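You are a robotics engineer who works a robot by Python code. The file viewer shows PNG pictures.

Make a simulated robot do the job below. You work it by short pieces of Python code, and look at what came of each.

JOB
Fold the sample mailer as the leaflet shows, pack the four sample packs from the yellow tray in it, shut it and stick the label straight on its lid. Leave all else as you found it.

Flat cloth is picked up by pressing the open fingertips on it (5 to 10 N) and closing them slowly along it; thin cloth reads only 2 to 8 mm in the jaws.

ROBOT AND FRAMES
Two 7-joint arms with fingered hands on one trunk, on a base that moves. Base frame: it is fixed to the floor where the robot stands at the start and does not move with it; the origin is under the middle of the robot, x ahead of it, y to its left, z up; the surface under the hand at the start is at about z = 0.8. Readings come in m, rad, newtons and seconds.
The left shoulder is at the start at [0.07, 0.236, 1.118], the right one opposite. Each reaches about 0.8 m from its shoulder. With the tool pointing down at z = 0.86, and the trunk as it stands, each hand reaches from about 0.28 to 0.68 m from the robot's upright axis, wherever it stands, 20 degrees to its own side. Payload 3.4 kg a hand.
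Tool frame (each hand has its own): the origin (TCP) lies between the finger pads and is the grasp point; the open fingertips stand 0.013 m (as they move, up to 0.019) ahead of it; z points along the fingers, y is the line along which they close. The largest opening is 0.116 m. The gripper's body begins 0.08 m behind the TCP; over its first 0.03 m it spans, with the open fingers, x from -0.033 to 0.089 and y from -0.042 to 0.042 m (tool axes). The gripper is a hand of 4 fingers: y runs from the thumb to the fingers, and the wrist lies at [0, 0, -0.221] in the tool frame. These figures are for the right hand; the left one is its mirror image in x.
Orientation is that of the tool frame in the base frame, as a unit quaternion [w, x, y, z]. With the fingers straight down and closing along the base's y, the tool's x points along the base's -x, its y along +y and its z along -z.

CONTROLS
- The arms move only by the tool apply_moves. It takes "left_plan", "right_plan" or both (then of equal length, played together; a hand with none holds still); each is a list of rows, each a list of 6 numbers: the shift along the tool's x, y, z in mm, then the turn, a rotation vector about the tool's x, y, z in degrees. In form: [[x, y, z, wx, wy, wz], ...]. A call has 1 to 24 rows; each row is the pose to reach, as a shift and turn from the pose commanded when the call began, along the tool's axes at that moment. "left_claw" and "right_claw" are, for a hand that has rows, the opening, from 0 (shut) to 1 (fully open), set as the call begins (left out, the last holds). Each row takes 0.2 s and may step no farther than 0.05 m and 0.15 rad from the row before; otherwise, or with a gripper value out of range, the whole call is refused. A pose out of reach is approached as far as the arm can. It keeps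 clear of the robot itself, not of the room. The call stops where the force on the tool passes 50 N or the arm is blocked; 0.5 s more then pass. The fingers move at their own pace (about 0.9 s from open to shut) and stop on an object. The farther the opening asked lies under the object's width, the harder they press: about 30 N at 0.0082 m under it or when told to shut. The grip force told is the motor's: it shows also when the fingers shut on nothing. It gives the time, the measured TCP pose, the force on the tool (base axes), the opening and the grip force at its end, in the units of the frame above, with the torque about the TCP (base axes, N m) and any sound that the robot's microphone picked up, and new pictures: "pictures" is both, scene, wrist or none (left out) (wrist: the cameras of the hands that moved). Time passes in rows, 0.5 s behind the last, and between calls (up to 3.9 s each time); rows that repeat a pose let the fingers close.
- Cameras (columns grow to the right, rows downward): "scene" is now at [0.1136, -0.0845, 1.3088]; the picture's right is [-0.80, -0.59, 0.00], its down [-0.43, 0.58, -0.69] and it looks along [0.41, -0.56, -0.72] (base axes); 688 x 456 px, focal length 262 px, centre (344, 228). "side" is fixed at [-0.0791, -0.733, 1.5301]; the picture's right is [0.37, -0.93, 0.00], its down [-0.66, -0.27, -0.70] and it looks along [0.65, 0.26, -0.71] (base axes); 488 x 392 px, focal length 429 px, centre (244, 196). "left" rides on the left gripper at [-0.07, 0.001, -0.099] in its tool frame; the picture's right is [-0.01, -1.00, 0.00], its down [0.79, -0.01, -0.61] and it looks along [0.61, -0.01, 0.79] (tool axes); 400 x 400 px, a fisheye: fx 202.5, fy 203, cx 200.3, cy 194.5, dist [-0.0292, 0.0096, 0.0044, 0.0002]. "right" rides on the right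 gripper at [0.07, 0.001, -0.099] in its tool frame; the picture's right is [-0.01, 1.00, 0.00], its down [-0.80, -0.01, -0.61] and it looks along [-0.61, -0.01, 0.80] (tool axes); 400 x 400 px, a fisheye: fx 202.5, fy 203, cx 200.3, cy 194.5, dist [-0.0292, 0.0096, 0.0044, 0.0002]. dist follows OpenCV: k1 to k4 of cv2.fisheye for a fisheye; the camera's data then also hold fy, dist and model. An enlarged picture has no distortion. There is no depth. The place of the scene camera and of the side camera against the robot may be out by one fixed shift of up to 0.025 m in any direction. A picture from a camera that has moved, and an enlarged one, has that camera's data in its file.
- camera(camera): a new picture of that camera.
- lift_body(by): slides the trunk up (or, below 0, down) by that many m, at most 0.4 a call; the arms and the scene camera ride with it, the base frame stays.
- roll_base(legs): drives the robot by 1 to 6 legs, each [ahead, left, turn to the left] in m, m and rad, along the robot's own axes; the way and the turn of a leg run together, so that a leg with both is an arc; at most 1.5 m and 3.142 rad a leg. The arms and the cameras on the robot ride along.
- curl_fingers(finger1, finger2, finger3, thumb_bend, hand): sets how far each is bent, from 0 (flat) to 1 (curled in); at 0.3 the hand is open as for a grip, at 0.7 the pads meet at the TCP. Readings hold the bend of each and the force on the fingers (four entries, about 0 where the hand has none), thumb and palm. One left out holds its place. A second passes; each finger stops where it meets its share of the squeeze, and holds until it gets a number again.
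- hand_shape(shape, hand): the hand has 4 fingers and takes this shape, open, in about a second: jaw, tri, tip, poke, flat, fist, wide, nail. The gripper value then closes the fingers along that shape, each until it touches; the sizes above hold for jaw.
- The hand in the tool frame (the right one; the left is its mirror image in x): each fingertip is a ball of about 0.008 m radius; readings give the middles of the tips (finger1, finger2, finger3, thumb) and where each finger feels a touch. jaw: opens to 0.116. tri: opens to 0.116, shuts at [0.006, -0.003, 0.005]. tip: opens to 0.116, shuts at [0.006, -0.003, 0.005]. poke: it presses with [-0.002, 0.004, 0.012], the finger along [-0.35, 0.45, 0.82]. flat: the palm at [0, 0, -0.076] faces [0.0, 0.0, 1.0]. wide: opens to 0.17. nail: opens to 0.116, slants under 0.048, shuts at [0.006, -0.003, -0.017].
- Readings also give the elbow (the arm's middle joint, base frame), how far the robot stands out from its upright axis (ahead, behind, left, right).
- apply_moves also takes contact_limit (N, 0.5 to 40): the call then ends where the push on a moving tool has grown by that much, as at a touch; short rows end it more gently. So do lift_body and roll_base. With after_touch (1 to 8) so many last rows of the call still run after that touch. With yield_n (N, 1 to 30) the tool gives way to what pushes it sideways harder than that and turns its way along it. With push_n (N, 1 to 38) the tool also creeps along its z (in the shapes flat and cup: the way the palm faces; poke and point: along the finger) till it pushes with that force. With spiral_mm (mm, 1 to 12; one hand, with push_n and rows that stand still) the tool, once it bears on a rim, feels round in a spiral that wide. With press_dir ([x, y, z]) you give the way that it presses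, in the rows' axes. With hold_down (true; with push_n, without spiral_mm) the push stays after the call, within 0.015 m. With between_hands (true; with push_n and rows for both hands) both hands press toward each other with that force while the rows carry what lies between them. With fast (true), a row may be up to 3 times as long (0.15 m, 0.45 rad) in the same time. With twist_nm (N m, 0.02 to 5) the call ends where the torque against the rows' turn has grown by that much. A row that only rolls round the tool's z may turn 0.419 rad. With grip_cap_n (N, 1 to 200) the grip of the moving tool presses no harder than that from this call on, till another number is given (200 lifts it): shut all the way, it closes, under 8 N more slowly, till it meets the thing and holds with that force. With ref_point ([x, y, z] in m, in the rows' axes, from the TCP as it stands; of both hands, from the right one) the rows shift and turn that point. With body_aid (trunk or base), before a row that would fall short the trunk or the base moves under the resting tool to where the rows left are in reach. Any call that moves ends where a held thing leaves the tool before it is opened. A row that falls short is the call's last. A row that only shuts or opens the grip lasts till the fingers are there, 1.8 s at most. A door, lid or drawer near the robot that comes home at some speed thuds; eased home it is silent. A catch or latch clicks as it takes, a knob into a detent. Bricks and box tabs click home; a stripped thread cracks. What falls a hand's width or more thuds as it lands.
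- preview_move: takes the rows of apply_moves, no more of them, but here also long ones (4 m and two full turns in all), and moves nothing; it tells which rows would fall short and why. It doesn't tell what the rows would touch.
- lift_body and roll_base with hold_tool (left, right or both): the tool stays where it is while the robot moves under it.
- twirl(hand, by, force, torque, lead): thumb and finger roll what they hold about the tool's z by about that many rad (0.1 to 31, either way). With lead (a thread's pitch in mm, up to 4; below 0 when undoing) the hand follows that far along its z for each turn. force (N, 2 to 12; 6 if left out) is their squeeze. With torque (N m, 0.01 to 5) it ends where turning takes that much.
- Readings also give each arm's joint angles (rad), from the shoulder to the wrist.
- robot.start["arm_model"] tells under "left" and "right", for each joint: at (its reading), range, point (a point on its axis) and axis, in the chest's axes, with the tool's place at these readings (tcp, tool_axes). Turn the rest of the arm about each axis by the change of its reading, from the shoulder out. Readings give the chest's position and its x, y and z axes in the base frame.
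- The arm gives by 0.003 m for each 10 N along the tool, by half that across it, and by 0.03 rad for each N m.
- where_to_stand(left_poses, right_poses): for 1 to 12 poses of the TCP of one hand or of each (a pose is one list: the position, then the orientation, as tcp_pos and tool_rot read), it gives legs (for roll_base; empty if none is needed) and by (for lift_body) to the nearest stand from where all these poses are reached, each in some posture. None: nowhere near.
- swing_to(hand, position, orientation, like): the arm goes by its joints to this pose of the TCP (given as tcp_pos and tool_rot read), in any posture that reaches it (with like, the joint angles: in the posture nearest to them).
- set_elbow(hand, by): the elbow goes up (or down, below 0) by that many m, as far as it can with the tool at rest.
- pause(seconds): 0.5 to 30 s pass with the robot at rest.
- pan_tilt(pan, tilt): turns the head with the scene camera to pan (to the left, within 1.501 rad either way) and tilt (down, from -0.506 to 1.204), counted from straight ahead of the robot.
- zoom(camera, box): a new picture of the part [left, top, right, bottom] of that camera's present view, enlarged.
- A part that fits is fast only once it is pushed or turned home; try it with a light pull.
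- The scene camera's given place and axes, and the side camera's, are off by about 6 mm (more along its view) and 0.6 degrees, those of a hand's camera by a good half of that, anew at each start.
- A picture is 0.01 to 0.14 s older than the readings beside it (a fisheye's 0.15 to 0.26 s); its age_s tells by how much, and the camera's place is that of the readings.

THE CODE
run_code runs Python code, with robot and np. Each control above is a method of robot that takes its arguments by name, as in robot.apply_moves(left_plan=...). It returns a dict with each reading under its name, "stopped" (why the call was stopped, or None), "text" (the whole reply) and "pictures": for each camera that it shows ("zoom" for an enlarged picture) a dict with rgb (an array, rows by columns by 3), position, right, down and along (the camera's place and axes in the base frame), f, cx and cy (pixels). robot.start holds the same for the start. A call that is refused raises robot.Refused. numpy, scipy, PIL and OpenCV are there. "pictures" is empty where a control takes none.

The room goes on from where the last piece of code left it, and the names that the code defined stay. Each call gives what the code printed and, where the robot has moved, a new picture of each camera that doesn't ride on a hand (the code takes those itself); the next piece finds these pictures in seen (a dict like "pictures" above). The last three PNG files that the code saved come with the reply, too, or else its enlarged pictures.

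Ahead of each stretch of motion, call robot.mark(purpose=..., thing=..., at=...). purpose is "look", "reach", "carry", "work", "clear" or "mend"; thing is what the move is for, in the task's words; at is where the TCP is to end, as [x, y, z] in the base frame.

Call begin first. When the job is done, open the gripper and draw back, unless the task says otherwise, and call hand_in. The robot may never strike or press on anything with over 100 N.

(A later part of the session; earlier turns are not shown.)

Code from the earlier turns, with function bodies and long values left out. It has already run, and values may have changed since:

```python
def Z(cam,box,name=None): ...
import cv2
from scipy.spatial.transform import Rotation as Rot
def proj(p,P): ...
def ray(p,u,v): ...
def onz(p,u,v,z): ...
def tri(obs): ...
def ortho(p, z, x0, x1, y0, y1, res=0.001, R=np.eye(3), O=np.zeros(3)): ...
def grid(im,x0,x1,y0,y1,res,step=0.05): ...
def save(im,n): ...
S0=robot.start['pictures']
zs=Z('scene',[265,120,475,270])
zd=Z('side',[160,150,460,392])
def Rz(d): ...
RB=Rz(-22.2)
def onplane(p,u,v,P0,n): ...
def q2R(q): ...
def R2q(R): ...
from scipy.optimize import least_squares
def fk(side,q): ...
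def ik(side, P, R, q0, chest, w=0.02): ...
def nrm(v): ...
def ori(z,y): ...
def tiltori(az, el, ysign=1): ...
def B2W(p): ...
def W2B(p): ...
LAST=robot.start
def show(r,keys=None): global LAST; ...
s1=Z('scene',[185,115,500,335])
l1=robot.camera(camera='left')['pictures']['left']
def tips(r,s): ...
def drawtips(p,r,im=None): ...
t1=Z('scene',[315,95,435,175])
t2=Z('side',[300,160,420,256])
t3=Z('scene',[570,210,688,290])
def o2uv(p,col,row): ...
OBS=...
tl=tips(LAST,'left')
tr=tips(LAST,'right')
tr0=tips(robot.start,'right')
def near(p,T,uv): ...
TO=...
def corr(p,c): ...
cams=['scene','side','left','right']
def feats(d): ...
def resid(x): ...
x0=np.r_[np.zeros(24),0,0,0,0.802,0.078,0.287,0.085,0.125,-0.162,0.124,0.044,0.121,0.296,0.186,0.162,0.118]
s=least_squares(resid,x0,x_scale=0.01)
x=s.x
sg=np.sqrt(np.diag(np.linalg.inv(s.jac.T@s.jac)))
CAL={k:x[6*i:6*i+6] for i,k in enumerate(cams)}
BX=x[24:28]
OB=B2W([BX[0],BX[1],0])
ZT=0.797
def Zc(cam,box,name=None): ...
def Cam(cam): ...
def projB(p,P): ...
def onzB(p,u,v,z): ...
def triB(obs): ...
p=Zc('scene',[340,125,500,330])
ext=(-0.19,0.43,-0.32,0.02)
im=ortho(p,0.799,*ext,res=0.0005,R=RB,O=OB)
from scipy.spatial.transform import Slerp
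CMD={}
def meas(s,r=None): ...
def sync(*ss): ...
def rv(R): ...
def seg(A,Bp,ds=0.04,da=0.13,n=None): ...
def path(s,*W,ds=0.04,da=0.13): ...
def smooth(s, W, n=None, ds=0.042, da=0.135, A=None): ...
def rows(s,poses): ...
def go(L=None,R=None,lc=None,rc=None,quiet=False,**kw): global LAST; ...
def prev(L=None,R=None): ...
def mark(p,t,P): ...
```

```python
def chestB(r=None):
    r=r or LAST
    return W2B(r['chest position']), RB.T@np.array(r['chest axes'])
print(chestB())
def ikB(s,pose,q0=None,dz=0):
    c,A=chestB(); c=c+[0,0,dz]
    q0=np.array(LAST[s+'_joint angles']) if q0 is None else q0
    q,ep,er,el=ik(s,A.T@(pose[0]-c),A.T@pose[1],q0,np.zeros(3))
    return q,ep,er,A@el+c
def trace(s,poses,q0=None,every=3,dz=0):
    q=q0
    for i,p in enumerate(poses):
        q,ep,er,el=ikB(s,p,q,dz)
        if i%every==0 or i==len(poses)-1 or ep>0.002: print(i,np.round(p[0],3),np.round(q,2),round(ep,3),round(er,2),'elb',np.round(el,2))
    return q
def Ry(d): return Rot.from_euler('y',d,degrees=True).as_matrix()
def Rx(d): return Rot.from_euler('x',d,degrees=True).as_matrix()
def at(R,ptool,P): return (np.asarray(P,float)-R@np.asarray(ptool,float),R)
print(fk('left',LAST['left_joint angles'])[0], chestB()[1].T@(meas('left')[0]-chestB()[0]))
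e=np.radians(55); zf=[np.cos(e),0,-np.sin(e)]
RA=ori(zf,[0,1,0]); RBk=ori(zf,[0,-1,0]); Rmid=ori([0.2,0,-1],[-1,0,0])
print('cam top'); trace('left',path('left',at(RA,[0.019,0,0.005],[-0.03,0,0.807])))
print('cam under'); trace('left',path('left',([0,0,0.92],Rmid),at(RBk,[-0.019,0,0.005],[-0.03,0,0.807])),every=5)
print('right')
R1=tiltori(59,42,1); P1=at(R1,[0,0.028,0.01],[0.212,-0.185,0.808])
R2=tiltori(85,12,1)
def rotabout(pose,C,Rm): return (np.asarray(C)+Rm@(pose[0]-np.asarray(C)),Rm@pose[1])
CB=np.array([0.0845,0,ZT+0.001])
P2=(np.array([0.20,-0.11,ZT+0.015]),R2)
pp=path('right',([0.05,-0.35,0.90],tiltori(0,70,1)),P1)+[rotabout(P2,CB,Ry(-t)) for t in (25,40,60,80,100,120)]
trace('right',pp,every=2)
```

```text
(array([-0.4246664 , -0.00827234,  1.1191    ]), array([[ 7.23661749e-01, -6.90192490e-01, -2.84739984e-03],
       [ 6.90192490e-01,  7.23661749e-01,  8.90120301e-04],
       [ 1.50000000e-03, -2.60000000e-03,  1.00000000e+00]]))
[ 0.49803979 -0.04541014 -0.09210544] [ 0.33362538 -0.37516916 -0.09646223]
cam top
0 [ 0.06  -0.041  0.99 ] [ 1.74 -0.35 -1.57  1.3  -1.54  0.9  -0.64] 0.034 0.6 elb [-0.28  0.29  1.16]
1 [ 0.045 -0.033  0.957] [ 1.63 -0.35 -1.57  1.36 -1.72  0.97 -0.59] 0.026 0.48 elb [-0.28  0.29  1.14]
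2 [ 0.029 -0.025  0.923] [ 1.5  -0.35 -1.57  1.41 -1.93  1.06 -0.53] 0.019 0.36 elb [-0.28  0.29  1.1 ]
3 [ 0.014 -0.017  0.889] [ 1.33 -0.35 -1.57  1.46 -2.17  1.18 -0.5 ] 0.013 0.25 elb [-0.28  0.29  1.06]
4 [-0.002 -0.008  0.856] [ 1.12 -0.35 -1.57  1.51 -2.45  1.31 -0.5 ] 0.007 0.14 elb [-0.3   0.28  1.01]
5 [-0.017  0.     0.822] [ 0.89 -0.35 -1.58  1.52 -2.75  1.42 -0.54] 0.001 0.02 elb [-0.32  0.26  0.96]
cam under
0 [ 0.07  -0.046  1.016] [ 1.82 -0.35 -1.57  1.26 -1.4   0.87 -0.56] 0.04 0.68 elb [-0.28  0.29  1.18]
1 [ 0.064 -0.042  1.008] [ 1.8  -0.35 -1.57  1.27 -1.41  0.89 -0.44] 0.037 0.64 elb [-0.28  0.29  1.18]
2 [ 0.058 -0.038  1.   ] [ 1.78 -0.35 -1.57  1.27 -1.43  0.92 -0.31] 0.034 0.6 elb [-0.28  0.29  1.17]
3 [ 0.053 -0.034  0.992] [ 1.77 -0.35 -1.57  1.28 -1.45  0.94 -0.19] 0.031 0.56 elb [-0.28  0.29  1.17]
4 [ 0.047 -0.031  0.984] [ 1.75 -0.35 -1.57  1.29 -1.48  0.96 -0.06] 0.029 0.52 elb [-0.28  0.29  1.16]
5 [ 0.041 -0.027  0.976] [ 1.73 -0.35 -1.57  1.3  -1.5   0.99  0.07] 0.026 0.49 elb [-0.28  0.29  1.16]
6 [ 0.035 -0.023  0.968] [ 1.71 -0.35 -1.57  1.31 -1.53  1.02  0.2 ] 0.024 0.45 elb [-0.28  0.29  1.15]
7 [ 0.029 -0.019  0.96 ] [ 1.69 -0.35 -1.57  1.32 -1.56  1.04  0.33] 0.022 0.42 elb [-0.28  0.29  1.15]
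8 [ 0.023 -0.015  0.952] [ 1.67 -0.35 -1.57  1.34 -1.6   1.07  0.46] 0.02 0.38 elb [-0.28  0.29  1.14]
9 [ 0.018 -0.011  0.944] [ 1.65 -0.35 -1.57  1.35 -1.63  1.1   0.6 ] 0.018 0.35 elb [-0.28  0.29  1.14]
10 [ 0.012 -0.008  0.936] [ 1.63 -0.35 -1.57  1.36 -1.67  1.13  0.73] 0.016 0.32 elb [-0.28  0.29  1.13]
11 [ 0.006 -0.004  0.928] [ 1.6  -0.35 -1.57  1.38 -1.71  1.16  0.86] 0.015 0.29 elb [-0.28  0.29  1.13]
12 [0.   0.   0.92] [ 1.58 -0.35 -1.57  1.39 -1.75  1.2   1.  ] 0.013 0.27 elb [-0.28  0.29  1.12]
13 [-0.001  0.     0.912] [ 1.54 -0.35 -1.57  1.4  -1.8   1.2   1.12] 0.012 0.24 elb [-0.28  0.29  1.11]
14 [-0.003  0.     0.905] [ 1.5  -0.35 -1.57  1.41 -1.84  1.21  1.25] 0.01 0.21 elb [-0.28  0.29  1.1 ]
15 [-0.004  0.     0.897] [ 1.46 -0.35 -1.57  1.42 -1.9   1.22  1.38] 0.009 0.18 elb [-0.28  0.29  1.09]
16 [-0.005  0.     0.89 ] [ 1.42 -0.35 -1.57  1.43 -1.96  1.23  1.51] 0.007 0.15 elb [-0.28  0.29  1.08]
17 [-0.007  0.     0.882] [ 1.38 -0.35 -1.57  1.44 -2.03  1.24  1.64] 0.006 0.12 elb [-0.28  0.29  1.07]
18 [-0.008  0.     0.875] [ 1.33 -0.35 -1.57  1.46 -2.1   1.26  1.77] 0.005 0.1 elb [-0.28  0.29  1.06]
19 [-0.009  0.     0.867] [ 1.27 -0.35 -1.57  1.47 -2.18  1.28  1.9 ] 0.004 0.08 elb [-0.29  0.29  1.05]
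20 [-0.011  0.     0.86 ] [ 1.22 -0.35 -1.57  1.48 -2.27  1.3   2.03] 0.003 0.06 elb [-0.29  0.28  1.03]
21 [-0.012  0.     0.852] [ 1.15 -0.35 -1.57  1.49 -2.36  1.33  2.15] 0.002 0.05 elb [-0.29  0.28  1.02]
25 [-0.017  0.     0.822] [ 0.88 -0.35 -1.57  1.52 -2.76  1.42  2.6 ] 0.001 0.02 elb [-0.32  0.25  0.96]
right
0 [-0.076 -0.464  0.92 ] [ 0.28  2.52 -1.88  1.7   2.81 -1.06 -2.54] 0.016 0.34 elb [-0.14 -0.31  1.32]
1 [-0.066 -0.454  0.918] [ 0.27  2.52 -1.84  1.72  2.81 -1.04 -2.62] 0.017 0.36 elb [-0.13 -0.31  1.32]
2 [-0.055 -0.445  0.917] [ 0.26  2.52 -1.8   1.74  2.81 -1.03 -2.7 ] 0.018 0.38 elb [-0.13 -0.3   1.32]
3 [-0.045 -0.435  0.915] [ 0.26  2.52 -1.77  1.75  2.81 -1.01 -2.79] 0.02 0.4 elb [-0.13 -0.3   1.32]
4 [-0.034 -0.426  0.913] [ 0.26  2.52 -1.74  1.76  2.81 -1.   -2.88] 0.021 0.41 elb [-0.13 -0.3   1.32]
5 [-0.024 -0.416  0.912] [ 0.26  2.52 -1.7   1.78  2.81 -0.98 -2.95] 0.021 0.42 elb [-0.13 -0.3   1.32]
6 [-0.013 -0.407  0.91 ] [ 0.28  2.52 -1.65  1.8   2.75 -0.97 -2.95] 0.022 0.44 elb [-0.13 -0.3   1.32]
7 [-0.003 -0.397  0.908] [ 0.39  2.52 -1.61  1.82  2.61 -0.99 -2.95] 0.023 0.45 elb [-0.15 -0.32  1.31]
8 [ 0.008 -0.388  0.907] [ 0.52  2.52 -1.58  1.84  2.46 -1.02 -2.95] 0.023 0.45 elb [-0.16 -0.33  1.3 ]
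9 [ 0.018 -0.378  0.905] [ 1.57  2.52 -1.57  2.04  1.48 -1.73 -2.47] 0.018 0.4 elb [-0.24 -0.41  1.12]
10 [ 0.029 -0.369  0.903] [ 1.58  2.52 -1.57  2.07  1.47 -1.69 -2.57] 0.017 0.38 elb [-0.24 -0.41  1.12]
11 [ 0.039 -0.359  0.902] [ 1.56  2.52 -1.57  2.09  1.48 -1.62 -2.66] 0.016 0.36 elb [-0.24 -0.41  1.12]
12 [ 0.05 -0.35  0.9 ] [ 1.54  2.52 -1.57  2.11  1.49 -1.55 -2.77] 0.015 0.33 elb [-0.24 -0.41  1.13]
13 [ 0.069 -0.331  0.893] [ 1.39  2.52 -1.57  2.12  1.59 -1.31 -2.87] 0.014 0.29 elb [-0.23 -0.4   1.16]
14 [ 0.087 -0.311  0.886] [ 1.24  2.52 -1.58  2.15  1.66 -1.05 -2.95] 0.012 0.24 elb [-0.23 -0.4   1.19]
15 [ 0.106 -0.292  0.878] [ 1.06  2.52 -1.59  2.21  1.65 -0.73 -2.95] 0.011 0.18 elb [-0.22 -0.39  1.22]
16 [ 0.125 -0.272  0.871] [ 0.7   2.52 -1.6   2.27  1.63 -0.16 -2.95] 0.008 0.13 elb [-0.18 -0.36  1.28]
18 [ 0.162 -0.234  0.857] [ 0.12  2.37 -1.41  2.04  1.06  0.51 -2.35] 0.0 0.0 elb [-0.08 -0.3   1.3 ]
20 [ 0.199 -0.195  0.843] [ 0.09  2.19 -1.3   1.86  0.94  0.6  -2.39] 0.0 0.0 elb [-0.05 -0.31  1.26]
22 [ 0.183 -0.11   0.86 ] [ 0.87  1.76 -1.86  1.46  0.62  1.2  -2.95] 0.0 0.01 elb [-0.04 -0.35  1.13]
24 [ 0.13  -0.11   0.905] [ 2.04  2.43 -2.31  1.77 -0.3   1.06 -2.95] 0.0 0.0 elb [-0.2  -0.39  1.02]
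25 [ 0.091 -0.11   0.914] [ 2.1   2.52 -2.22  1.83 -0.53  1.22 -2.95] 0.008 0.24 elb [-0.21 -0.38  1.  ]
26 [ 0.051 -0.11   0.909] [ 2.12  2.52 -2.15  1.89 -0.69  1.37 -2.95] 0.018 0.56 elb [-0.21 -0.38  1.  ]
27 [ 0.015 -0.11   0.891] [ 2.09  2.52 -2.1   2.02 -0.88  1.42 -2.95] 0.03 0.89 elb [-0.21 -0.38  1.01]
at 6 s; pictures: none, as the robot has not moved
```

```python
def chestB(r=None):
    r=r or LAST
    return W2B(r['chest position']), RB.T@np.array(r['chest axes']).T
def trace(s,poses,q0=None,every=3,dz=0):
    q=q0
    for i,p in enumerate(poses):
        q,ep,er,el=ikB(s,p,q,dz)
        if i%every==0 or i==len(poses)-1: print(i,np.round(p[0],3),np.round(q,2),round(ep,3),round(er,2),'elb',np.round(el,2))
    return q
print(fk('left',LAST['left_joint angles'])[0], chestB()[1].T@(meas('left')[0]-chestB()[0]))
print('cam top'); trace('left',path('left',at(RA,[0.019,0,0.005],[-0.03,0,0.807])))
print('cam under'); trace('left',path('left',([0,0,0.92],Rmid),at(RBk,[-0.019,0,0.005],[-0.03,0,0.807])),every=5)
print('right')
trace('right',pp,every=2)
```

```text
[ 0.49803979 -0.04541014 -0.09210544] [ 0.50026126 -0.04809218 -0.09373691]
cam top
0 [ 0.06  -0.041  0.99 ] [ 1.68  0.09 -1.41  1.32 -1.61  1.72 -0.34] 0.0 0.0 elb [-0.09  0.23  1.15]
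3 [ 0.014 -0.017  0.889] [ 1.54  0.3  -1.63  1.92 -2.03  1.54  0.06] 0.0 0.0 elb [-0.09  0.29  1.11]
5 [-0.017  0.     0.822] [ 1.44  0.31 -1.86  2.11 -2.44  1.54  0.33] 0.0 0.0 elb [-0.1   0.29  1.08]
cam under
0 [ 0.07  -0.046  1.016] [ 1.72  0.   -1.38  1.1  -1.53  1.79 -0.33] 0.0 0.0 elb [-0.09  0.21  1.16]
5 [ 0.041 -0.027  0.976] [ 1.63  0.2  -1.4   1.5  -1.6   1.69  0.44] 0.0 0.0 elb [-0.09  0.26  1.14]
10 [ 0.012 -0.008  0.936] [ 1.56  0.32 -1.45  1.77 -1.72  1.64  1.19] 0.0 0.0 elb [-0.09  0.29  1.12]
15 [-0.004  0.     0.897] [ 1.45  0.4  -1.49  1.98 -1.94  1.57  1.89] 0.0 0.0 elb [-0.1   0.32  1.09]
20 [-0.011  0.     0.86 ] [ 1.3   0.43 -1.54  2.11 -2.29  1.57  2.59] 0.0 0.0 elb [-0.11  0.32  1.05]
25 [-0.017  0.     0.822] [ 0.81  0.34 -1.33  2.1  -2.81  1.79  2.95] 0.001 0.05 elb [-0.16  0.3   0.94]
right
0 [-0.076 -0.464  0.92 ] [ 0.42  2.02 -0.61  2.05  1.86 -1.25 -1.48] 0.0 0.0 elb [-0.37 -0.49  1.22]
2 [-0.055 -0.445  0.917] [ 0.38  1.94 -0.52  2.08  1.75 -1.26 -1.59] 0.0 0.0 elb [-0.36 -0.5   1.21]
4 [-0.034 -0.426  0.913] [ 0.32  1.85 -0.42  2.1   1.64 -1.28 -1.72] 0.0 0.0 elb [-0.35 -0.51  1.19]
6 [-0.013 -0.407  0.91 ] [ 0.26  1.72 -0.3   2.11  1.51 -1.34 -1.88] 0.0 0.0 elb [-0.33 -0.51  1.16]
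8 [ 0.008 -0.388  0.907] [ 0.3   1.51 -0.27  2.11  1.35 -1.45 -2.08] 0.0 0.0 elb [-0.32 -0.51  1.1 ]
10 [ 0.029 -0.369  0.903] [ 0.4   1.37 -0.33  2.09  1.25 -1.5  -2.31] 0.0 0.0 elb [-0.3  -0.51  1.07]
12 [ 0.05 -0.35  0.9 ] [ 0.47  1.27 -0.39  2.06  1.18 -1.49 -2.54] 0.0 0.0 elb [-0.29 -0.5   1.05]
14 [ 0.087 -0.311  0.886] [ 0.51  1.14 -0.45  1.98  1.14 -1.37 -2.77] 0.0 0.0 elb [-0.27 -0.48  1.02]
16 [ 0.125 -0.272  0.871] [ 0.95  1.19 -1.03  1.85  1.31 -1.02 -2.95] 0.0 0.01 elb [-0.24 -0.49  1.06]
18 [ 0.162 -0.234  0.857] [ 1.96  0.98 -2.37  1.76  1.56 -0.39 -2.95] 0.002 0.12 elb [-0.19 -0.46  1.17]
20 [ 0.199 -0.195  0.843] [ 1.94  0.76 -2.52  1.63  1.52 -0.05 -2.95] 0.004 0.24 elb [-0.15 -0.41  1.17]
22 [ 0.183 -0.11   0.86 ] [ 1.35  0.53 -2.08  0.78  0.41  1.16 -2.57] 0.0 0.0 elb [-0.11 -0.36  1.05]
24 [ 0.13  -0.11   0.905] [ 0.92  0.87 -1.26  1.33 -0.16  0.91 -2.95] 0.0 0.0 elb [-0.19 -0.43  1.01]
26 [ 0.051 -0.11   0.909] [ 0.15 -0.02  0.29  1.68 -1.56  1.63 -2.95] 0.003 0.11 elb [-0.29 -0.24  0.85]
27 [ 0.015 -0.11   0.891] [ 0.    0.07  0.22  1.88 -1.57  1.56 -2.95] 0.012 0.44 elb [-0.33 -0.27  0.85]
at 6 s; pictures: none, as the robot has not moved
```

```python
NIN=np.array([0.514,0.857,0]); EDGE=np.array([0.215,-0.1745,0])
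R1=tiltori(59,42,1); P1=at(R1,[0,0.028,0.01],EDGE-NIN*0.02+[0,0,ZT+0.04])
wr=[([-0.01,-0.43,0.93],tiltori(170,90,1)),([0.09,-0.35,0.92],tiltori(110,70,1)),P1]
pr=smooth('right',wr,da=0.2)
print(len(pr))
q=trace('right',pr,every=4)
R2=tiltori(82,12,1); P2=(np.array([0.205,-0.115,ZT+0.015]),R2)
arc=[rotabout(P2,CB,Ry(-t)) for t in (25,40,60,80,100,120)]
trace('right',arc,q0=q,every=1)
PL=at(RA,[0.019,0,0.005],[-0.04,-0.02,ZT+0.002+0.008+0.012])
pl=smooth('left',[PL],n=len(pr))
r=prev(pl,pr)
```

```text
20
0 [-0.083 -0.472  0.924] [ 0.41  2.06 -0.62  2.01  1.92 -1.25 -1.23] 0.0 0.0 elb [-0.37 -0.49  1.23]
4 [-0.054 -0.457  0.929] [ 0.19  2.03 -0.38  1.95  1.94 -1.26 -0.41] 0.0 0.0 elb [-0.35 -0.49  1.23]
8 [-0.011 -0.43   0.93 ] [-0.2   2.13 -0.06  1.85  2.06 -1.18  0.4 ] 0.0 0.0 elb [-0.29 -0.47  1.26]
12 [ 0.055 -0.382  0.925] [-0.71  2.35  0.24  1.42  2.53 -1.25  0.89] 0.0 0.0 elb [-0.2  -0.43  1.25]
16 [ 0.138 -0.292  0.904] [-1.05  2.37  0.54  1.21  2.81 -1.09  1.43] 0.0 0.0 elb [-0.16 -0.42  1.2 ]
19 [ 0.211 -0.182  0.864] [-1.1   2.52  0.56  1.48  2.81 -0.31  2.07] 0.01 0.2 elb [-0.14 -0.39  1.2 ]
0 [ 0.188 -0.115  0.862] [-1.1   2.5   0.62  1.68  2.81 -0.12  1.55] 0.025 0.74 elb [-0.14 -0.39  1.2 ]
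1 [ 0.168 -0.115  0.886] [-1.1   2.36  0.69  1.76  2.81 -0.16  1.24] 0.021 0.68 elb [-0.16 -0.42  1.19]
2 [ 0.133 -0.115  0.909] [-1.1   2.19  0.75  1.89  2.81 -0.2   0.82] 0.018 0.65 elb [-0.19 -0.45  1.18]
3 [ 0.092 -0.115  0.919] [-1.1   2.03  0.77  2.02  2.81 -0.23  0.39] 0.018 0.64 elb [-0.22 -0.48  1.16]
4 [ 0.05  -0.115  0.914] [-1.1   1.9   0.74  2.12  2.81 -0.29 -0.06] 0.019 0.67 elb [-0.25 -0.49  1.15]
5 [ 0.012 -0.115  0.895] [-1.1   1.81  0.67  2.18  2.81 -0.35 -0.53] 0.023 0.7 elb [-0.27 -0.5   1.14]
right hand would fall short: row 17, 18, 19, 20 (row 17: joint 1, 7 at its end (1 is at the shoulder); short by 0.007 m and 1.239 rad; another posture of the arm reaches the last pose; with body_aid the robot looks for a place from which the rows are in reach)
left fingertips at the last pose, as now bent (base frame): [[0.4, -0.594, 0.841], [0.371, -0.582, 0.819], [0.321, -0.704, 0.819], [0.349, -0.716, 0.841]]
right fingertips at the last pose, as now bent (base frame): [[0.497, -0.929, 0.814], [0.475, -0.898, 0.814], [0.545, -0.845, 0.912], [0.568, -0.876, 0.912]]
at 6 s; pictures: scene, side
```

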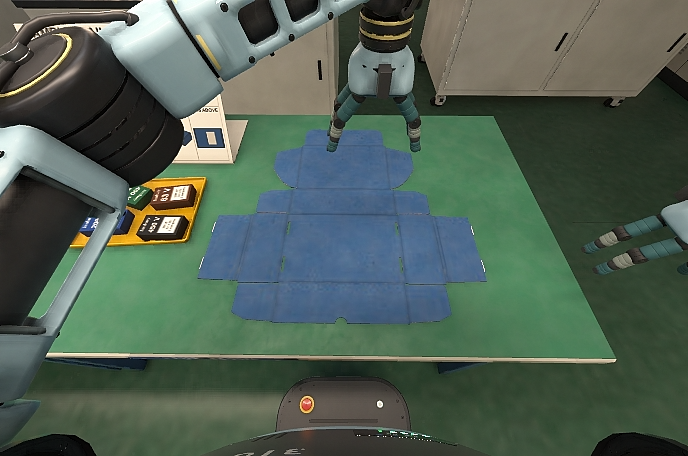

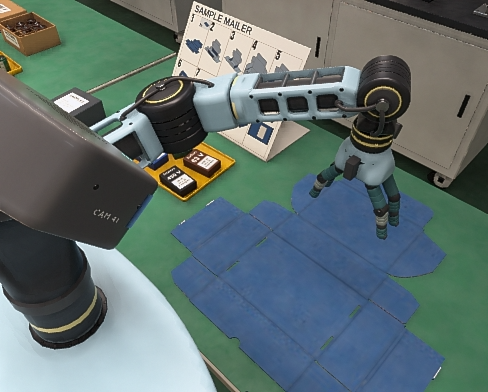

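```python
for seed in ([1.1,0.6,-1.0,1.0,1.5,-1.0,2.2],[1.1,0.6,-1.0,1.0,-1.6,1.0,-0.9],[1.0,1.0,-1.0,1.3,1.0,-0.8,2.2]):
    print(seed)
    q=trace('right',[P1]*3,q0=np.array(seed),every=5)
    full=seg(P1,arc[0],0.02,0.1)+sum([seg(a_,b_,0.02,0.1) for a_,b_ in zip(arc,arc[1:])],[])
    trace('right',full,q0=q,every=4)
```

```text
[1.1, 0.6, -1.0, 1.0, 1.5, -1.0, 2.2]
0 [ 0.211 -0.182  0.864] [ 0.96  0.75 -0.91  1.27  1.67 -0.99  2.32] 0.0 0.0 elb [-0.17 -0.41  1.01]
2 [ 0.211 -0.182  0.864] [ 0.95  0.75 -0.91  1.27  1.67 -0.99  2.32] 0.0 0.0 elb [-0.17 -0.41  1.01]
0 [ 0.208 -0.175  0.864] [ 0.9   0.75 -0.87  1.28  1.73 -0.96  2.19] 0.0 0.0 elb [-0.17 -0.41  1.  ]
4 [ 0.198 -0.145  0.863] [ 0.75  0.64 -0.68  1.16  1.99 -0.99  1.6 ] 0.0 0.0 elb [-0.18 -0.39  0.97]
8 [ 0.188 -0.115  0.862] [ 0.77  0.42 -0.56  0.82  2.15 -1.26  1.04] 0.0 0.0 elb [-0.16 -0.34  0.95]
12 [ 0.159 -0.115  0.892] [ 0.58  0.51 -0.45  1.15  2.17 -1.16  0.81] 0.0 0.0 elb [-0.2  -0.36  0.93]
16 [ 0.122 -0.115  0.912] [ 0.4   0.54 -0.33  1.38  2.19 -1.13  0.51] 0.0 0.0 elb [-0.23 -0.37  0.91]
20 [ 0.081 -0.115  0.918] [ 0.23  0.51 -0.22  1.53  2.21 -1.16  0.16] 0.0 0.0 elb [-0.27 -0.37  0.89]
24 [ 0.04  -0.115  0.91 ] [ 0.1   0.46 -0.13  1.59  2.22 -1.26 -0.23] 0.0 0.0 elb [-0.3  -0.36  0.88]
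27 [ 0.012 -0.115  0.895] [ 0.03  0.41 -0.09  1.59  2.21 -1.36 -0.53] 0.0 0.0 elb [-0.32 -0.35  0.87]
[1.1, 0.6, -1.0, 1.0, -1.6, 1.0, -0.9]
0 [ 0.211 -0.182  0.864] [ 0.96  0.76 -0.93  1.27 -1.46  0.98 -0.82] 0.0 0.0 elb [-0.17 -0.41  1.01]
2 [ 0.211 -0.182  0.864] [ 0.96  0.76 -0.93  1.27 -1.46  0.98 -0.82] 0.0 0.0 elb [-0.17 -0.41  1.01]
0 [ 0.208 -0.175  0.864] [ 0.91  0.75 -0.88  1.28 -1.4   0.95 -0.95] 0.0 0.0 elb [-0.17 -0.41  1.  ]
4 [ 0.198 -0.145  0.863] [ 0.75  0.64 -0.7   1.16 -1.15  0.99 -1.54] 0.0 0.0 elb [-0.18 -0.39  0.97]
8 [ 0.188 -0.115  0.862] [ 0.77  0.43 -0.57  0.82 -0.98  1.25 -2.11] 0.0 0.0 elb [-0.16 -0.34  0.95]
12 [ 0.159 -0.115  0.892] [ 0.58  0.52 -0.46  1.15 -0.96  1.16 -2.34] 0.0 0.0 elb [-0.2  -0.36  0.93]
16 [ 0.122 -0.115  0.912] [ 0.4   0.54 -0.34  1.38 -0.94  1.12 -2.64] 0.0 0.0 elb [-0.23 -0.37  0.91]
20 [ 0.081 -0.115  0.918] [ 0.22  0.45 -0.15  1.53 -1.01  1.21 -2.95] 0.0 0.0 elb [-0.27 -0.36  0.88]
24 [ 0.04  -0.115  0.91 ] [ 0.14 -0.08  0.35  1.7  -1.57  1.7  -2.95] 0.006 0.2 elb [-0.29 -0.23  0.85]
27 [ 0.012 -0.115  0.895] [ 0.04 -0.02  0.31  1.83 -1.57  1.69 -2.95] 0.013 0.45 elb [-0.32 -0.24  0.85]
[1.0, 1.0, -1.0, 1.3, 1.0, -0.8, 2.2]
0 [ 0.211 -0.182  0.864] [ 0.91  0.73 -0.83  1.27  1.61 -1.03  2.33] 0.0 0.0 elb [-0.17 -0.4   1.  ]
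2 [ 0.211 -0.182  0.864] [ 0.91  0.73 -0.83  1.27  1.61 -1.03  2.32] 0.0 0.0 elb [-0.17 -0.4   1.  ]
0 [ 0.208 -0.175  0.864] [ 0.86  0.72 -0.79  1.28  1.67 -1.    2.2 ] 0.0 0.0 elb [-0.17 -0.4   0.99]
4 [ 0.198 -0.145  0.863] [ 0.72  0.61 -0.61  1.16  1.92 -1.02  1.62] 0.0 0.0 elb [-0.18 -0.38  0.96]
8 [ 0.188 -0.115  0.862] [ 0.76  0.4  -0.5   0.82  2.09 -1.28  1.05] 0.0 0.0 elb [-0.16 -0.33  0.95]
12 [ 0.159 -0.115  0.892] [ 0.56  0.48 -0.39  1.15  2.11 -1.19  0.83] 0.0 0.0 elb [-0.2  -0.36  0.92]
16 [ 0.122 -0.115  0.912] [ 0.39  0.5  -0.28  1.38  2.13 -1.16  0.53] 0.0 0.0 elb [-0.24 -0.36  0.9 ]
20 [ 0.081 -0.115  0.918] [ 0.22  0.47 -0.17  1.53  2.15 -1.2   0.18] 0.0 0.0 elb [-0.27 -0.36  0.89]
24 [ 0.04  -0.115  0.91 ] [ 0.09  0.41 -0.09  1.59  2.16 -1.29 -0.21] 0.0 0.0 elb [-0.3  -0.35  0.87]
27 [ 0.012 -0.115  0.895] [ 0.03  0.37 -0.05  1.59  2.16 -1.39 -0.51] 0.0 0.0 elb [-0.32 -0.34  0.86]
at 6 s; pictures: none, as the robot has not moved
```

```python
def fkB(s,q):
    c,A=chestB(); p,R,pts=fk(s,q); return A@p+c,A@R,[A@x+c for x in pts]
Pup=(P1[0]+np.array([-0.03,-0.04,0.07]),R1)
qg,ep,er,el=ikB('right',Pup,np.array([0.95,0.8,-1.0,1.4,1.67,-0.99,2.32])); print(np.round(qg,2),ep)
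q0=np.array(LAST['right_joint angles'])
for t in np.linspace(0,1,6): p,R,_=fkB('right',q0+(qg-q0)*t); print(np.round(p,3),np.round(R[:,2],2))
def swing(s,pose,like=None):
    k={} if like is None else dict(like=[float(v) for v in like])
    r=robot.swing_to(hand=s,position=[float(v) for v in B2W(pose[0])],orientation=[float(v) for v in R2q(RB@pose[1])],**k)
    show(r); CMD[s]=meas(s); print(r[s+'_joint angles']); return r
mark('reach','mailer back wall (lid edge)',P1[0])
r=swing('right',Pup,qg)
```

```text
[ 1.02  0.96 -0.89  1.47  1.77 -1.07  2.4 ] 4.405407624418885e-06
[-0.086 -0.47   0.925] [ 0. -0. -1.]
[-0.031 -0.447  0.91 ] [ 0.14  0.16 -0.98]
[ 0.027 -0.411  0.901] [ 0.25  0.3  -0.92]
[ 0.084 -0.362  0.902] [ 0.33  0.43 -0.84]
[ 0.137 -0.298  0.913] [ 0.37  0.54 -0.75]
[ 0.181 -0.222  0.935] [ 0.38  0.64 -0.67]
t 10.0 stopped None
left P [ 0.076  -0.0496  1.0241] z [ 0.  0. -1.] y [-0.02  1.    0.  ] F [-0.4  0.3 -0.1] w 0.1157 g 0.1 ff [0.0, 0.1, 0.0, 0.0, 0.0, 0.1]
right P [ 0.1816 -0.2226  0.9342] z [ 0.38  0.64 -0.67] y [-0.35 -0.57 -0.74] F [-0.3 -0.6  0.1] w 0.1159 g 0.1 ff [0.0, 0.0, 0.0, 0.2, 0.0, 0.1]
[0.995, 0.953, -0.85, 1.482, 1.745, -1.094, 2.424]
at 10 s; pictures: scene, side
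```

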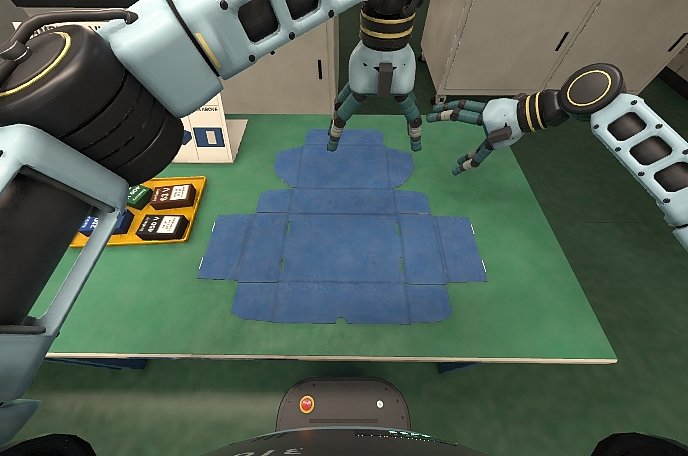

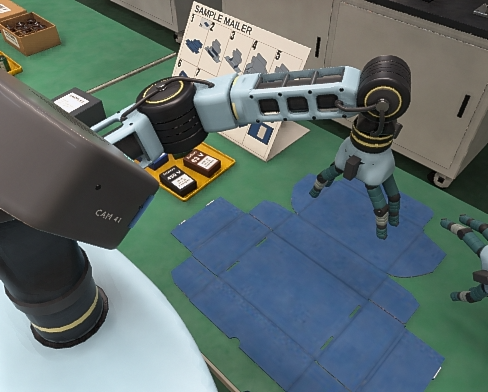

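```python
pl=smooth('left',[PL],ds=0.03); pr=smooth('right',[P1],n=len(pl))
mark('reach','mailer base (hold it down)',PL[0])
r=go(pl,pr,rc=0.35)
print(r['right_fingertips'],r['right_bend'])
p=Zc('scene',[390,125,490,191]); save(drawtips(p,r),'a.png')
p=Zc('right',[100,80,300,280]); save(drawtips(p,r),'b.png')
p=Zc('side',[400,200,488,280]); save(drawtips(p,r),'c.png')
```

```text
t 12.1 stopped None
left P [-0.0288 -0.0203  0.8329] z [ 0.57 -0.   -0.82] y [0.01 1.   0.  ] F [-0.3  0.1  0.4] w 0.1157 g 0.1 ff [0.0, 0.0, 0.0, 0.0, 0.0, 0.0]
right P [ 0.2097 -0.1824  0.8635] z [ 0.38  0.64 -0.67] y [-0.34 -0.57 -0.75] F [ 0.1 -0.1 -0.1] w 0.0394 g 0.1 ff [0.0, 0.0, 0.0, 0.1, 0.0, 0.0]
  > left joints allow a turn about the tool's z of: [3.84, -3.142]
  > right joints allow a turn about the tool's z of: [0.698, -5.236]
[[0.0184, 0.0278, 0.0052], [-0.0189, 0.0278, 0.004], [-0.0193, -0.0281, 0.0038], [0.0187, -0.0278, 0.0054]] [0.56, 0.56, 0.56, 0.57]
at 12 s; pictures: scene, side, a.png, b.png, c.png
```

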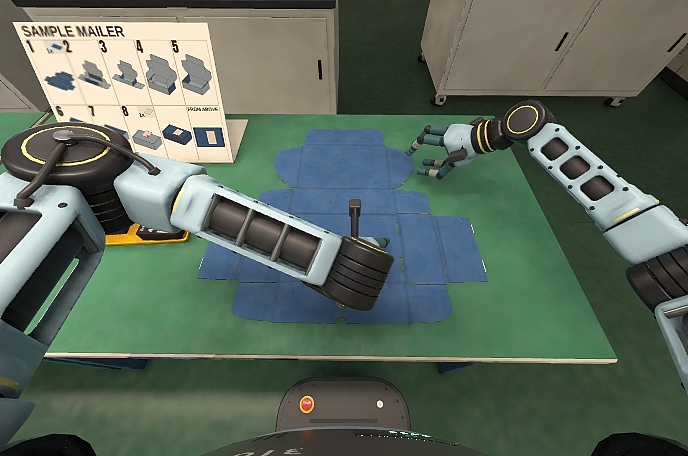

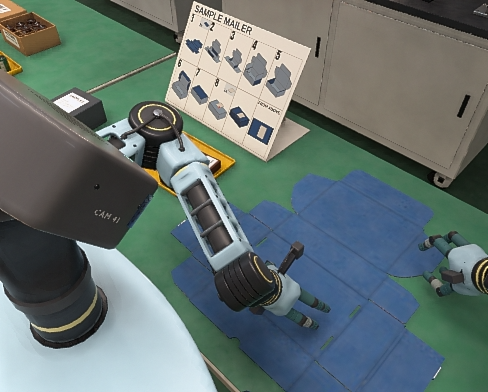

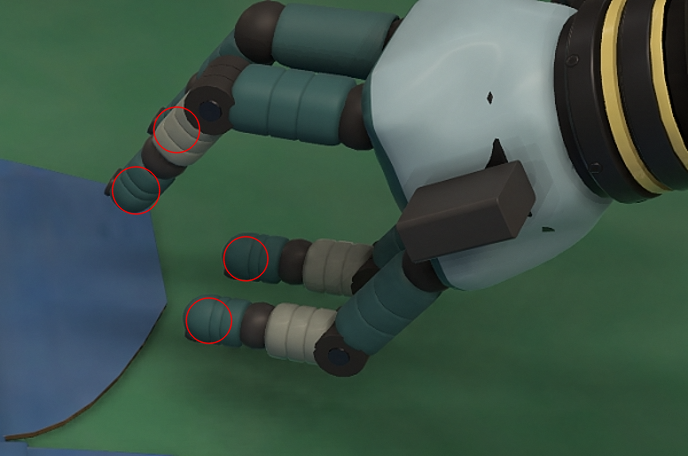

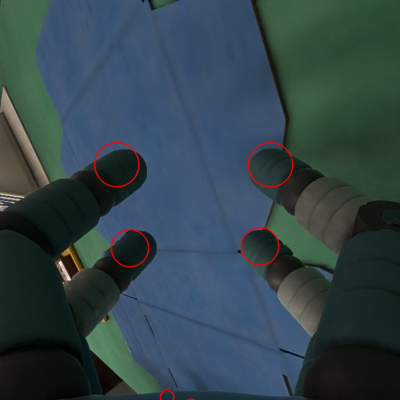

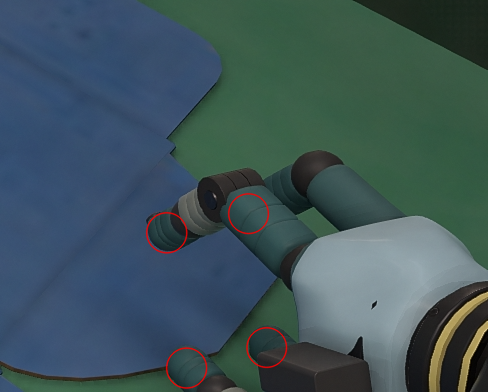

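```python
def toolprofile(p,s,xt,name,r=None,res=0.0002):
    r=r or LAST
    R=q2R(r[s+'_tool_rot']); P=np.array(r[s+'_tcp_pos'])
    Rp=np.stack([-R[:,2],R[:,1],R[:,0]],1)
    ext=(-0.03,0.15,-0.09,0.09)
    im=ortho(p,xt,*ext,res=res,R=Rp,O=P)
    save(grid(im,*ext,res,0.01),name)
p=Zc('scene',[400,115,500,195]); toolprofile(p,'right',-0.019,'a.png')
```

```text
at 12 s; pictures: a.png
```

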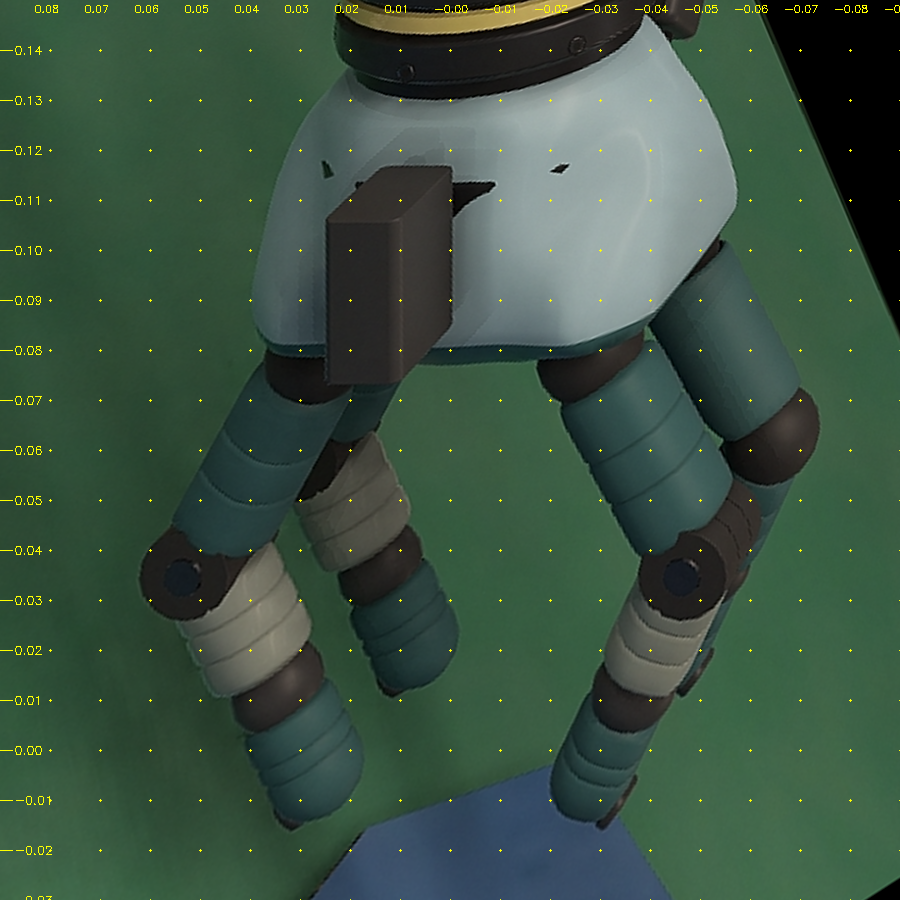

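```python
def shift(s,d,step=0.004):
    P,R=CMD[s]; return seg((P,R),(P+np.asarray(d,float),R),ds=step)
def tipsB(s,r=None): return np.array([W2B(t) for t in tips(r or LAST,s)])
def side_kw(s,X): return {('L' if s=='left' else 'R'):X}
def hold(s,N,nrows=5,d=(0,0,-1)):
    P,R=CMD[s]
    r=go(**side_kw(s,[(P,R)]*nrows),push_n=N,press_dir=[float(v) for v in R.T@np.array(d,float)],hold_down=True)
    return r
mark('work','mailer base (hold it down)',PL[0]-[0,0,0.012])
r=go(L=shift('left',[0,0,-0.018],0.003),contact_limit=3)
print(np.round(tipsB('left'),4))
r=hold('left',14)
print(np.round(tipsB('left'),4)); print(r['left_fingertips'])
```

```text
t 13.8 stopped stopped in row 6 (left hand): the force on the tool changed by as much as was asked; the commanded pose now lies on the row's line, as far along as the tool got
left P [-0.0287 -0.0197  0.8262] z [ 0.57 -0.   -0.82] y [0.01 1.   0.  ] F [-0.2  0.1  0.1] w 0.1157 g 0.1 ff [0.0, 0.1, 0.4, 0.0, 0.0, 0.1]
right P [ 0.2096 -0.1823  0.8636] z [ 0.39  0.64 -0.67] y [-0.34 -0.57 -0.74] F [ 0.3 -0.2  0.3] w 0.0406 g 0.2 ff [0.0, 0.0, 0.1, 0.1, 0.1, 0.0]
  > left joints allow a turn about the tool's z of: [3.84, -2.967]
  > stopped in row 6 (left hand): the force on the tool changed by as much as was asked; the commanded pose now lies on the row's line, as far along as the tool got
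[[-0.0093  0.046   0.8331]
 [-0.0413  0.0471  0.811 ]
 [-0.0418 -0.0863  0.8103]
 [-0.0113 -0.0857  0.8327]]
t 14.9 stopped None
left P [-0.0292 -0.0199  0.8243] z [ 0.57 -0.01 -0.82] y [ 0.01  1.   -0.  ] F [ 3.5  0.5 14.7] w 0.1157 g 0.0 ff [0.0, 6.2, 8.3, 0.1, 0.1, 0.0]
right P [ 0.2092 -0.1823  0.8637] z [ 0.39  0.64 -0.67] y [-0.34 -0.57 -0.74] F [ 0.3  0.1 -0.5] w 0.0406 g 0.0 ff [0.0, 0.0, 0.0, 0.0, 0.0, 0.0]
  > left joints allow a turn about the tool's z of: [3.84, -2.967]
[[-0.0098  0.0457  0.831 ]
 [-0.0411  0.0471  0.8095]
 [-0.0424 -0.0866  0.8086]
 [-0.012  -0.086   0.8311]]
[[-0.0194, 0.0658, 0.0053], [0.0185, 0.067, 0.0049], [0.0194, -0.0667, 0.0057], [-0.0184, -0.0659, 0.0048]]
at 15 s; pictures: scene, side
```

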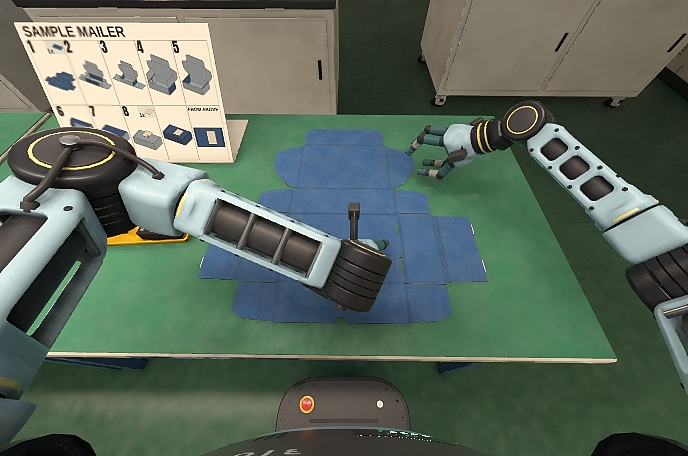

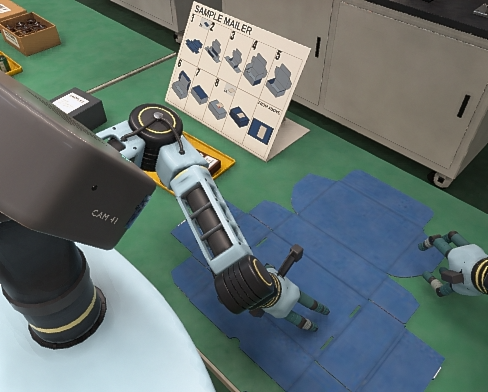

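```python
def resid2(x): return np.r_[resid(x),(x[27]-0.8018)/0.0002]
OBsave=OB.copy(); OB=np.array([0.39,-0.64,0.0])
s=least_squares(resid2,x0,x_scale=0.01); x=s.x
print(np.round(x[24:],4),np.sqrt(np.mean(s.fun**2)))
CAL={k:x[6*i:6*i+6] for i,k in enumerate(cams)}; BX=x[24:28]
newO=B2W([BX[0],BX[1],0]); print(newO-OBsave); OB=OBsave; ZT=0.800
CB=np.array([0.0845,0,ZT+0.001])
R1=tiltori(59,58,1); LOW=np.array([0,0.028,0.0046])
P1=at(R1,LOW,EDGE-NIN*0.014+[0,0,ZT+0.011+0.005])
mark('reach','lid side flap edge (to raise the back wall)',P1[0])
r=go(R=smooth('right',[P1],ds=0.012,da=0.07),quiet=True)
r=go(R=shift('right',[0,0,-0.012],0.002),contact_limit=2)
print(np.round(tipsB('right'),4))
p=Zc('scene',[385,140,465,193]); save(drawtips(p,r),'a.png')
p=Zc('right',[190,100,330,240]); save(drawtips(p,r),'b.png')
```

```text
[ 2.000e-03 -1.000e-04 -7.880e-02  8.017e-01  7.910e-02  2.907e-01
  8.660e-02  1.264e-01 -1.632e-01  1.254e-01  4.490e-02  1.226e-01
  2.990e-01  1.872e-01  1.655e-01  1.187e-01] 0.5340050167818132
[-0.00022719  0.00047057  0.        ]
t 18.1 stopped stopped in row 7 (right hand): the force on the tool changed by as much as was asked; the commanded pose now lies on the row's line, as far along as the tool got
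left P [-0.0292 -0.0198  0.8241] z [ 0.57  0.   -0.82] y [0. 1. 0.] F [ 2.8  0.3 13.3] w 0.1154 g 0.0 ff [0.1, 6.2, 6.6, 0.0, 0.1, 0.1]
right P [ 0.217  -0.1667  0.8275] z [ 0.28  0.45 -0.85] y [-0.44 -0.73 -0.53] F [-0.3  0.1  0. ] w 0.0405 g 0.0 ff [0.0, 0.0, 0.0, 0.0, 0.0, 0.0]
  > right joints allow a turn about the tool's z of: [0.524, -5.411]
  > stopped in row 7 (right hand): the force on the tool changed by as much as was asked; the commanded pose now lies on the row's line, as far along as the tool got
[[ 0.222  -0.1941  0.8085]
 [ 0.1898 -0.1753  0.8092]
 [ 0.2138 -0.1345  0.839 ]
 [ 0.248  -0.1537  0.8381]]
at 18 s; pictures: scene, side, a.png, b.png
```

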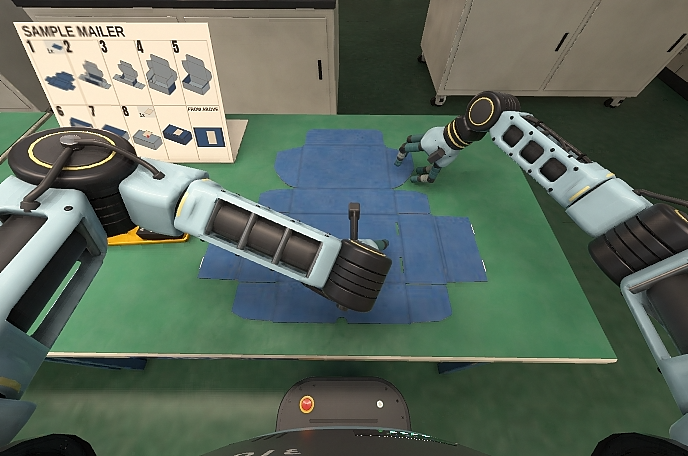

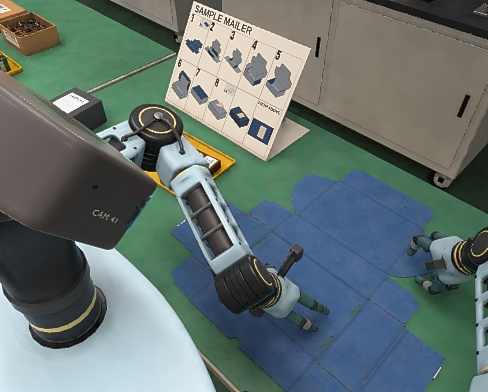

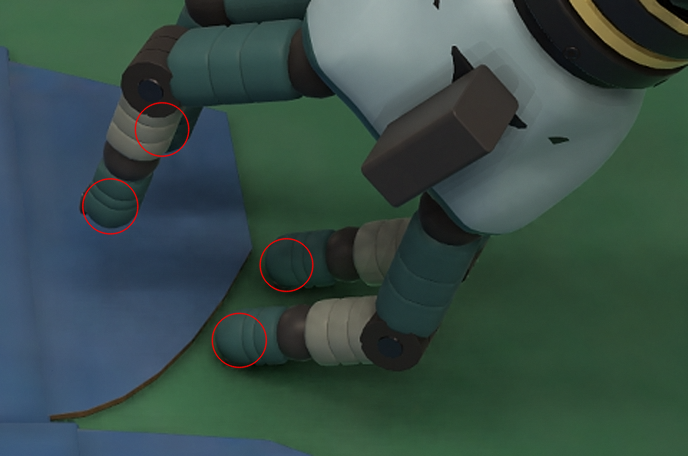

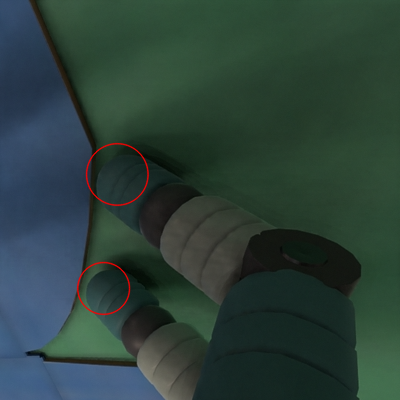

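```python
def pdir(s,d=(0,0,-1)): return [float(v) for v in CMD[s][1].T@np.array(d,float)]
mark('work','lid side flap edge (get the nails under it)',CMD['right'][0]+NIN*0.018)
pl_=[CMD['right']]*2+shift('right',NIN*0.018,0.002)
r=go(R=pl_,push_n=2.5,press_dir=pdir('right'),contact_limit=5)
print(np.round(tipsB('right'),4))
p=Zc('scene',[385,140,465,193]); save(drawtips(p,r),'a.png')
p=Zc('right',[190,100,330,240]); save(drawtips(p,r),'b.png')
```

```text
t 20.5 stopped stopped in row 10 (right hand): the force on the tool changed by as much as was asked; the commanded pose now lies on the row's line, as far along as the tool got
left P [-0.0295 -0.0199  0.8242] z [ 0.57 -0.   -0.82] y [ 0.  1. -0.] F [ 2.1  2.7 15.4] w 0.1156 g 0.1 ff [0.0, 6.6, 8.9, 0.0, 0.0, 0.0]
right P [ 0.2228 -0.1591  0.8282] z [ 0.28  0.45 -0.85] y [-0.44 -0.73 -0.53] F [-0.4 -0.4  2.6] w 0.0409 g 0.0 ff [2.0, 0.5, 0.1, 0.1, 0.0, 0.1]
  > right joints allow a turn about the tool's z of: [0.524, -5.411]
  > stopped in row 10 (right hand): the force on the tool changed by as much as was asked; the commanded pose now lies on the row's line, as far along as the tool got
[[ 0.2278 -0.1884  0.8087]
 [ 0.1947 -0.1685  0.8084]
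 [ 0.2196 -0.1269  0.8397]
 [ 0.2539 -0.146   0.8387]]
at 20 s; pictures: scene, side, a.png, b.png
```

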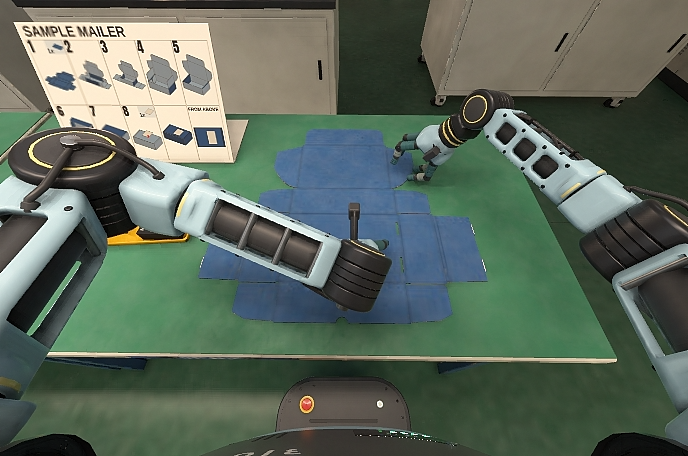

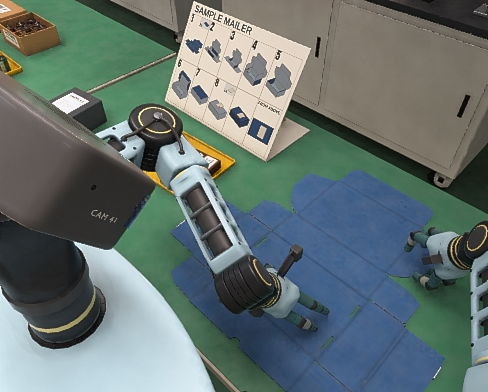

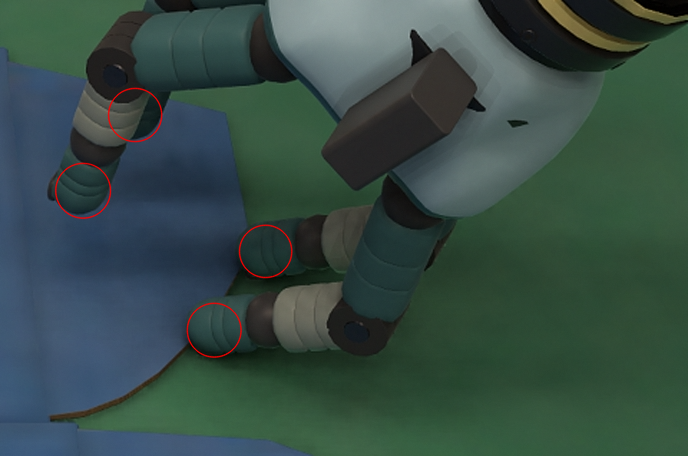

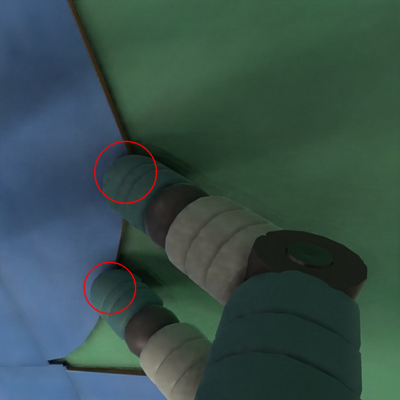

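```python
P,R=CMD['right']; C=P+R@LOW
poses=[at(tiltori(59,e_,1),LOW,C+NIN*d_) for e_,d_ in zip(np.linspace(58,45,8)[1:],np.linspace(0,0.0005,7))]
r=go(R=poses,push_n=2.5,press_dir=pdir('right'))
print(np.round(tipsB('right'),4))
p=Zc('scene',[385,140,465,193]); save(drawtips(p,r),'a.png')
p=Zc('right',[220,130,290,200]); save(p['rgb'],'b.png')
p=Zc('side',[400,255,450,295]); save(p['rgb'],'c.png')
```

```text
t 22.3 stopped None
left P [-0.0297 -0.02    0.8243] z [ 0.57 -0.   -0.82] y [0. 1. 0.] F [ 1.9  1.4 12.6] w 0.1157 g 0.1 ff [0.1, 5.7, 7.1, 0.0, 0.1, 0.0]
right P [ 0.2203 -0.1623  0.83  ] z [ 0.36  0.6  -0.71] y [-0.37 -0.61 -0.7 ] F [-2.4 -2.4  2.5] w 0.0406 g 0.1 ff [3.8, 0.0, 0.0, 0.1, 0.0, 0.0]
  > right joints allow a turn about the tool's z of: [0.698, -5.236]
[[ 0.2284 -0.1869  0.8068]
 [ 0.1956 -0.1661  0.8078]
 [ 0.2156 -0.1328  0.847 ]
 [ 0.2499 -0.1518  0.8461]]
at 22 s; pictures: scene, side, a.png, b.png, c.png
```

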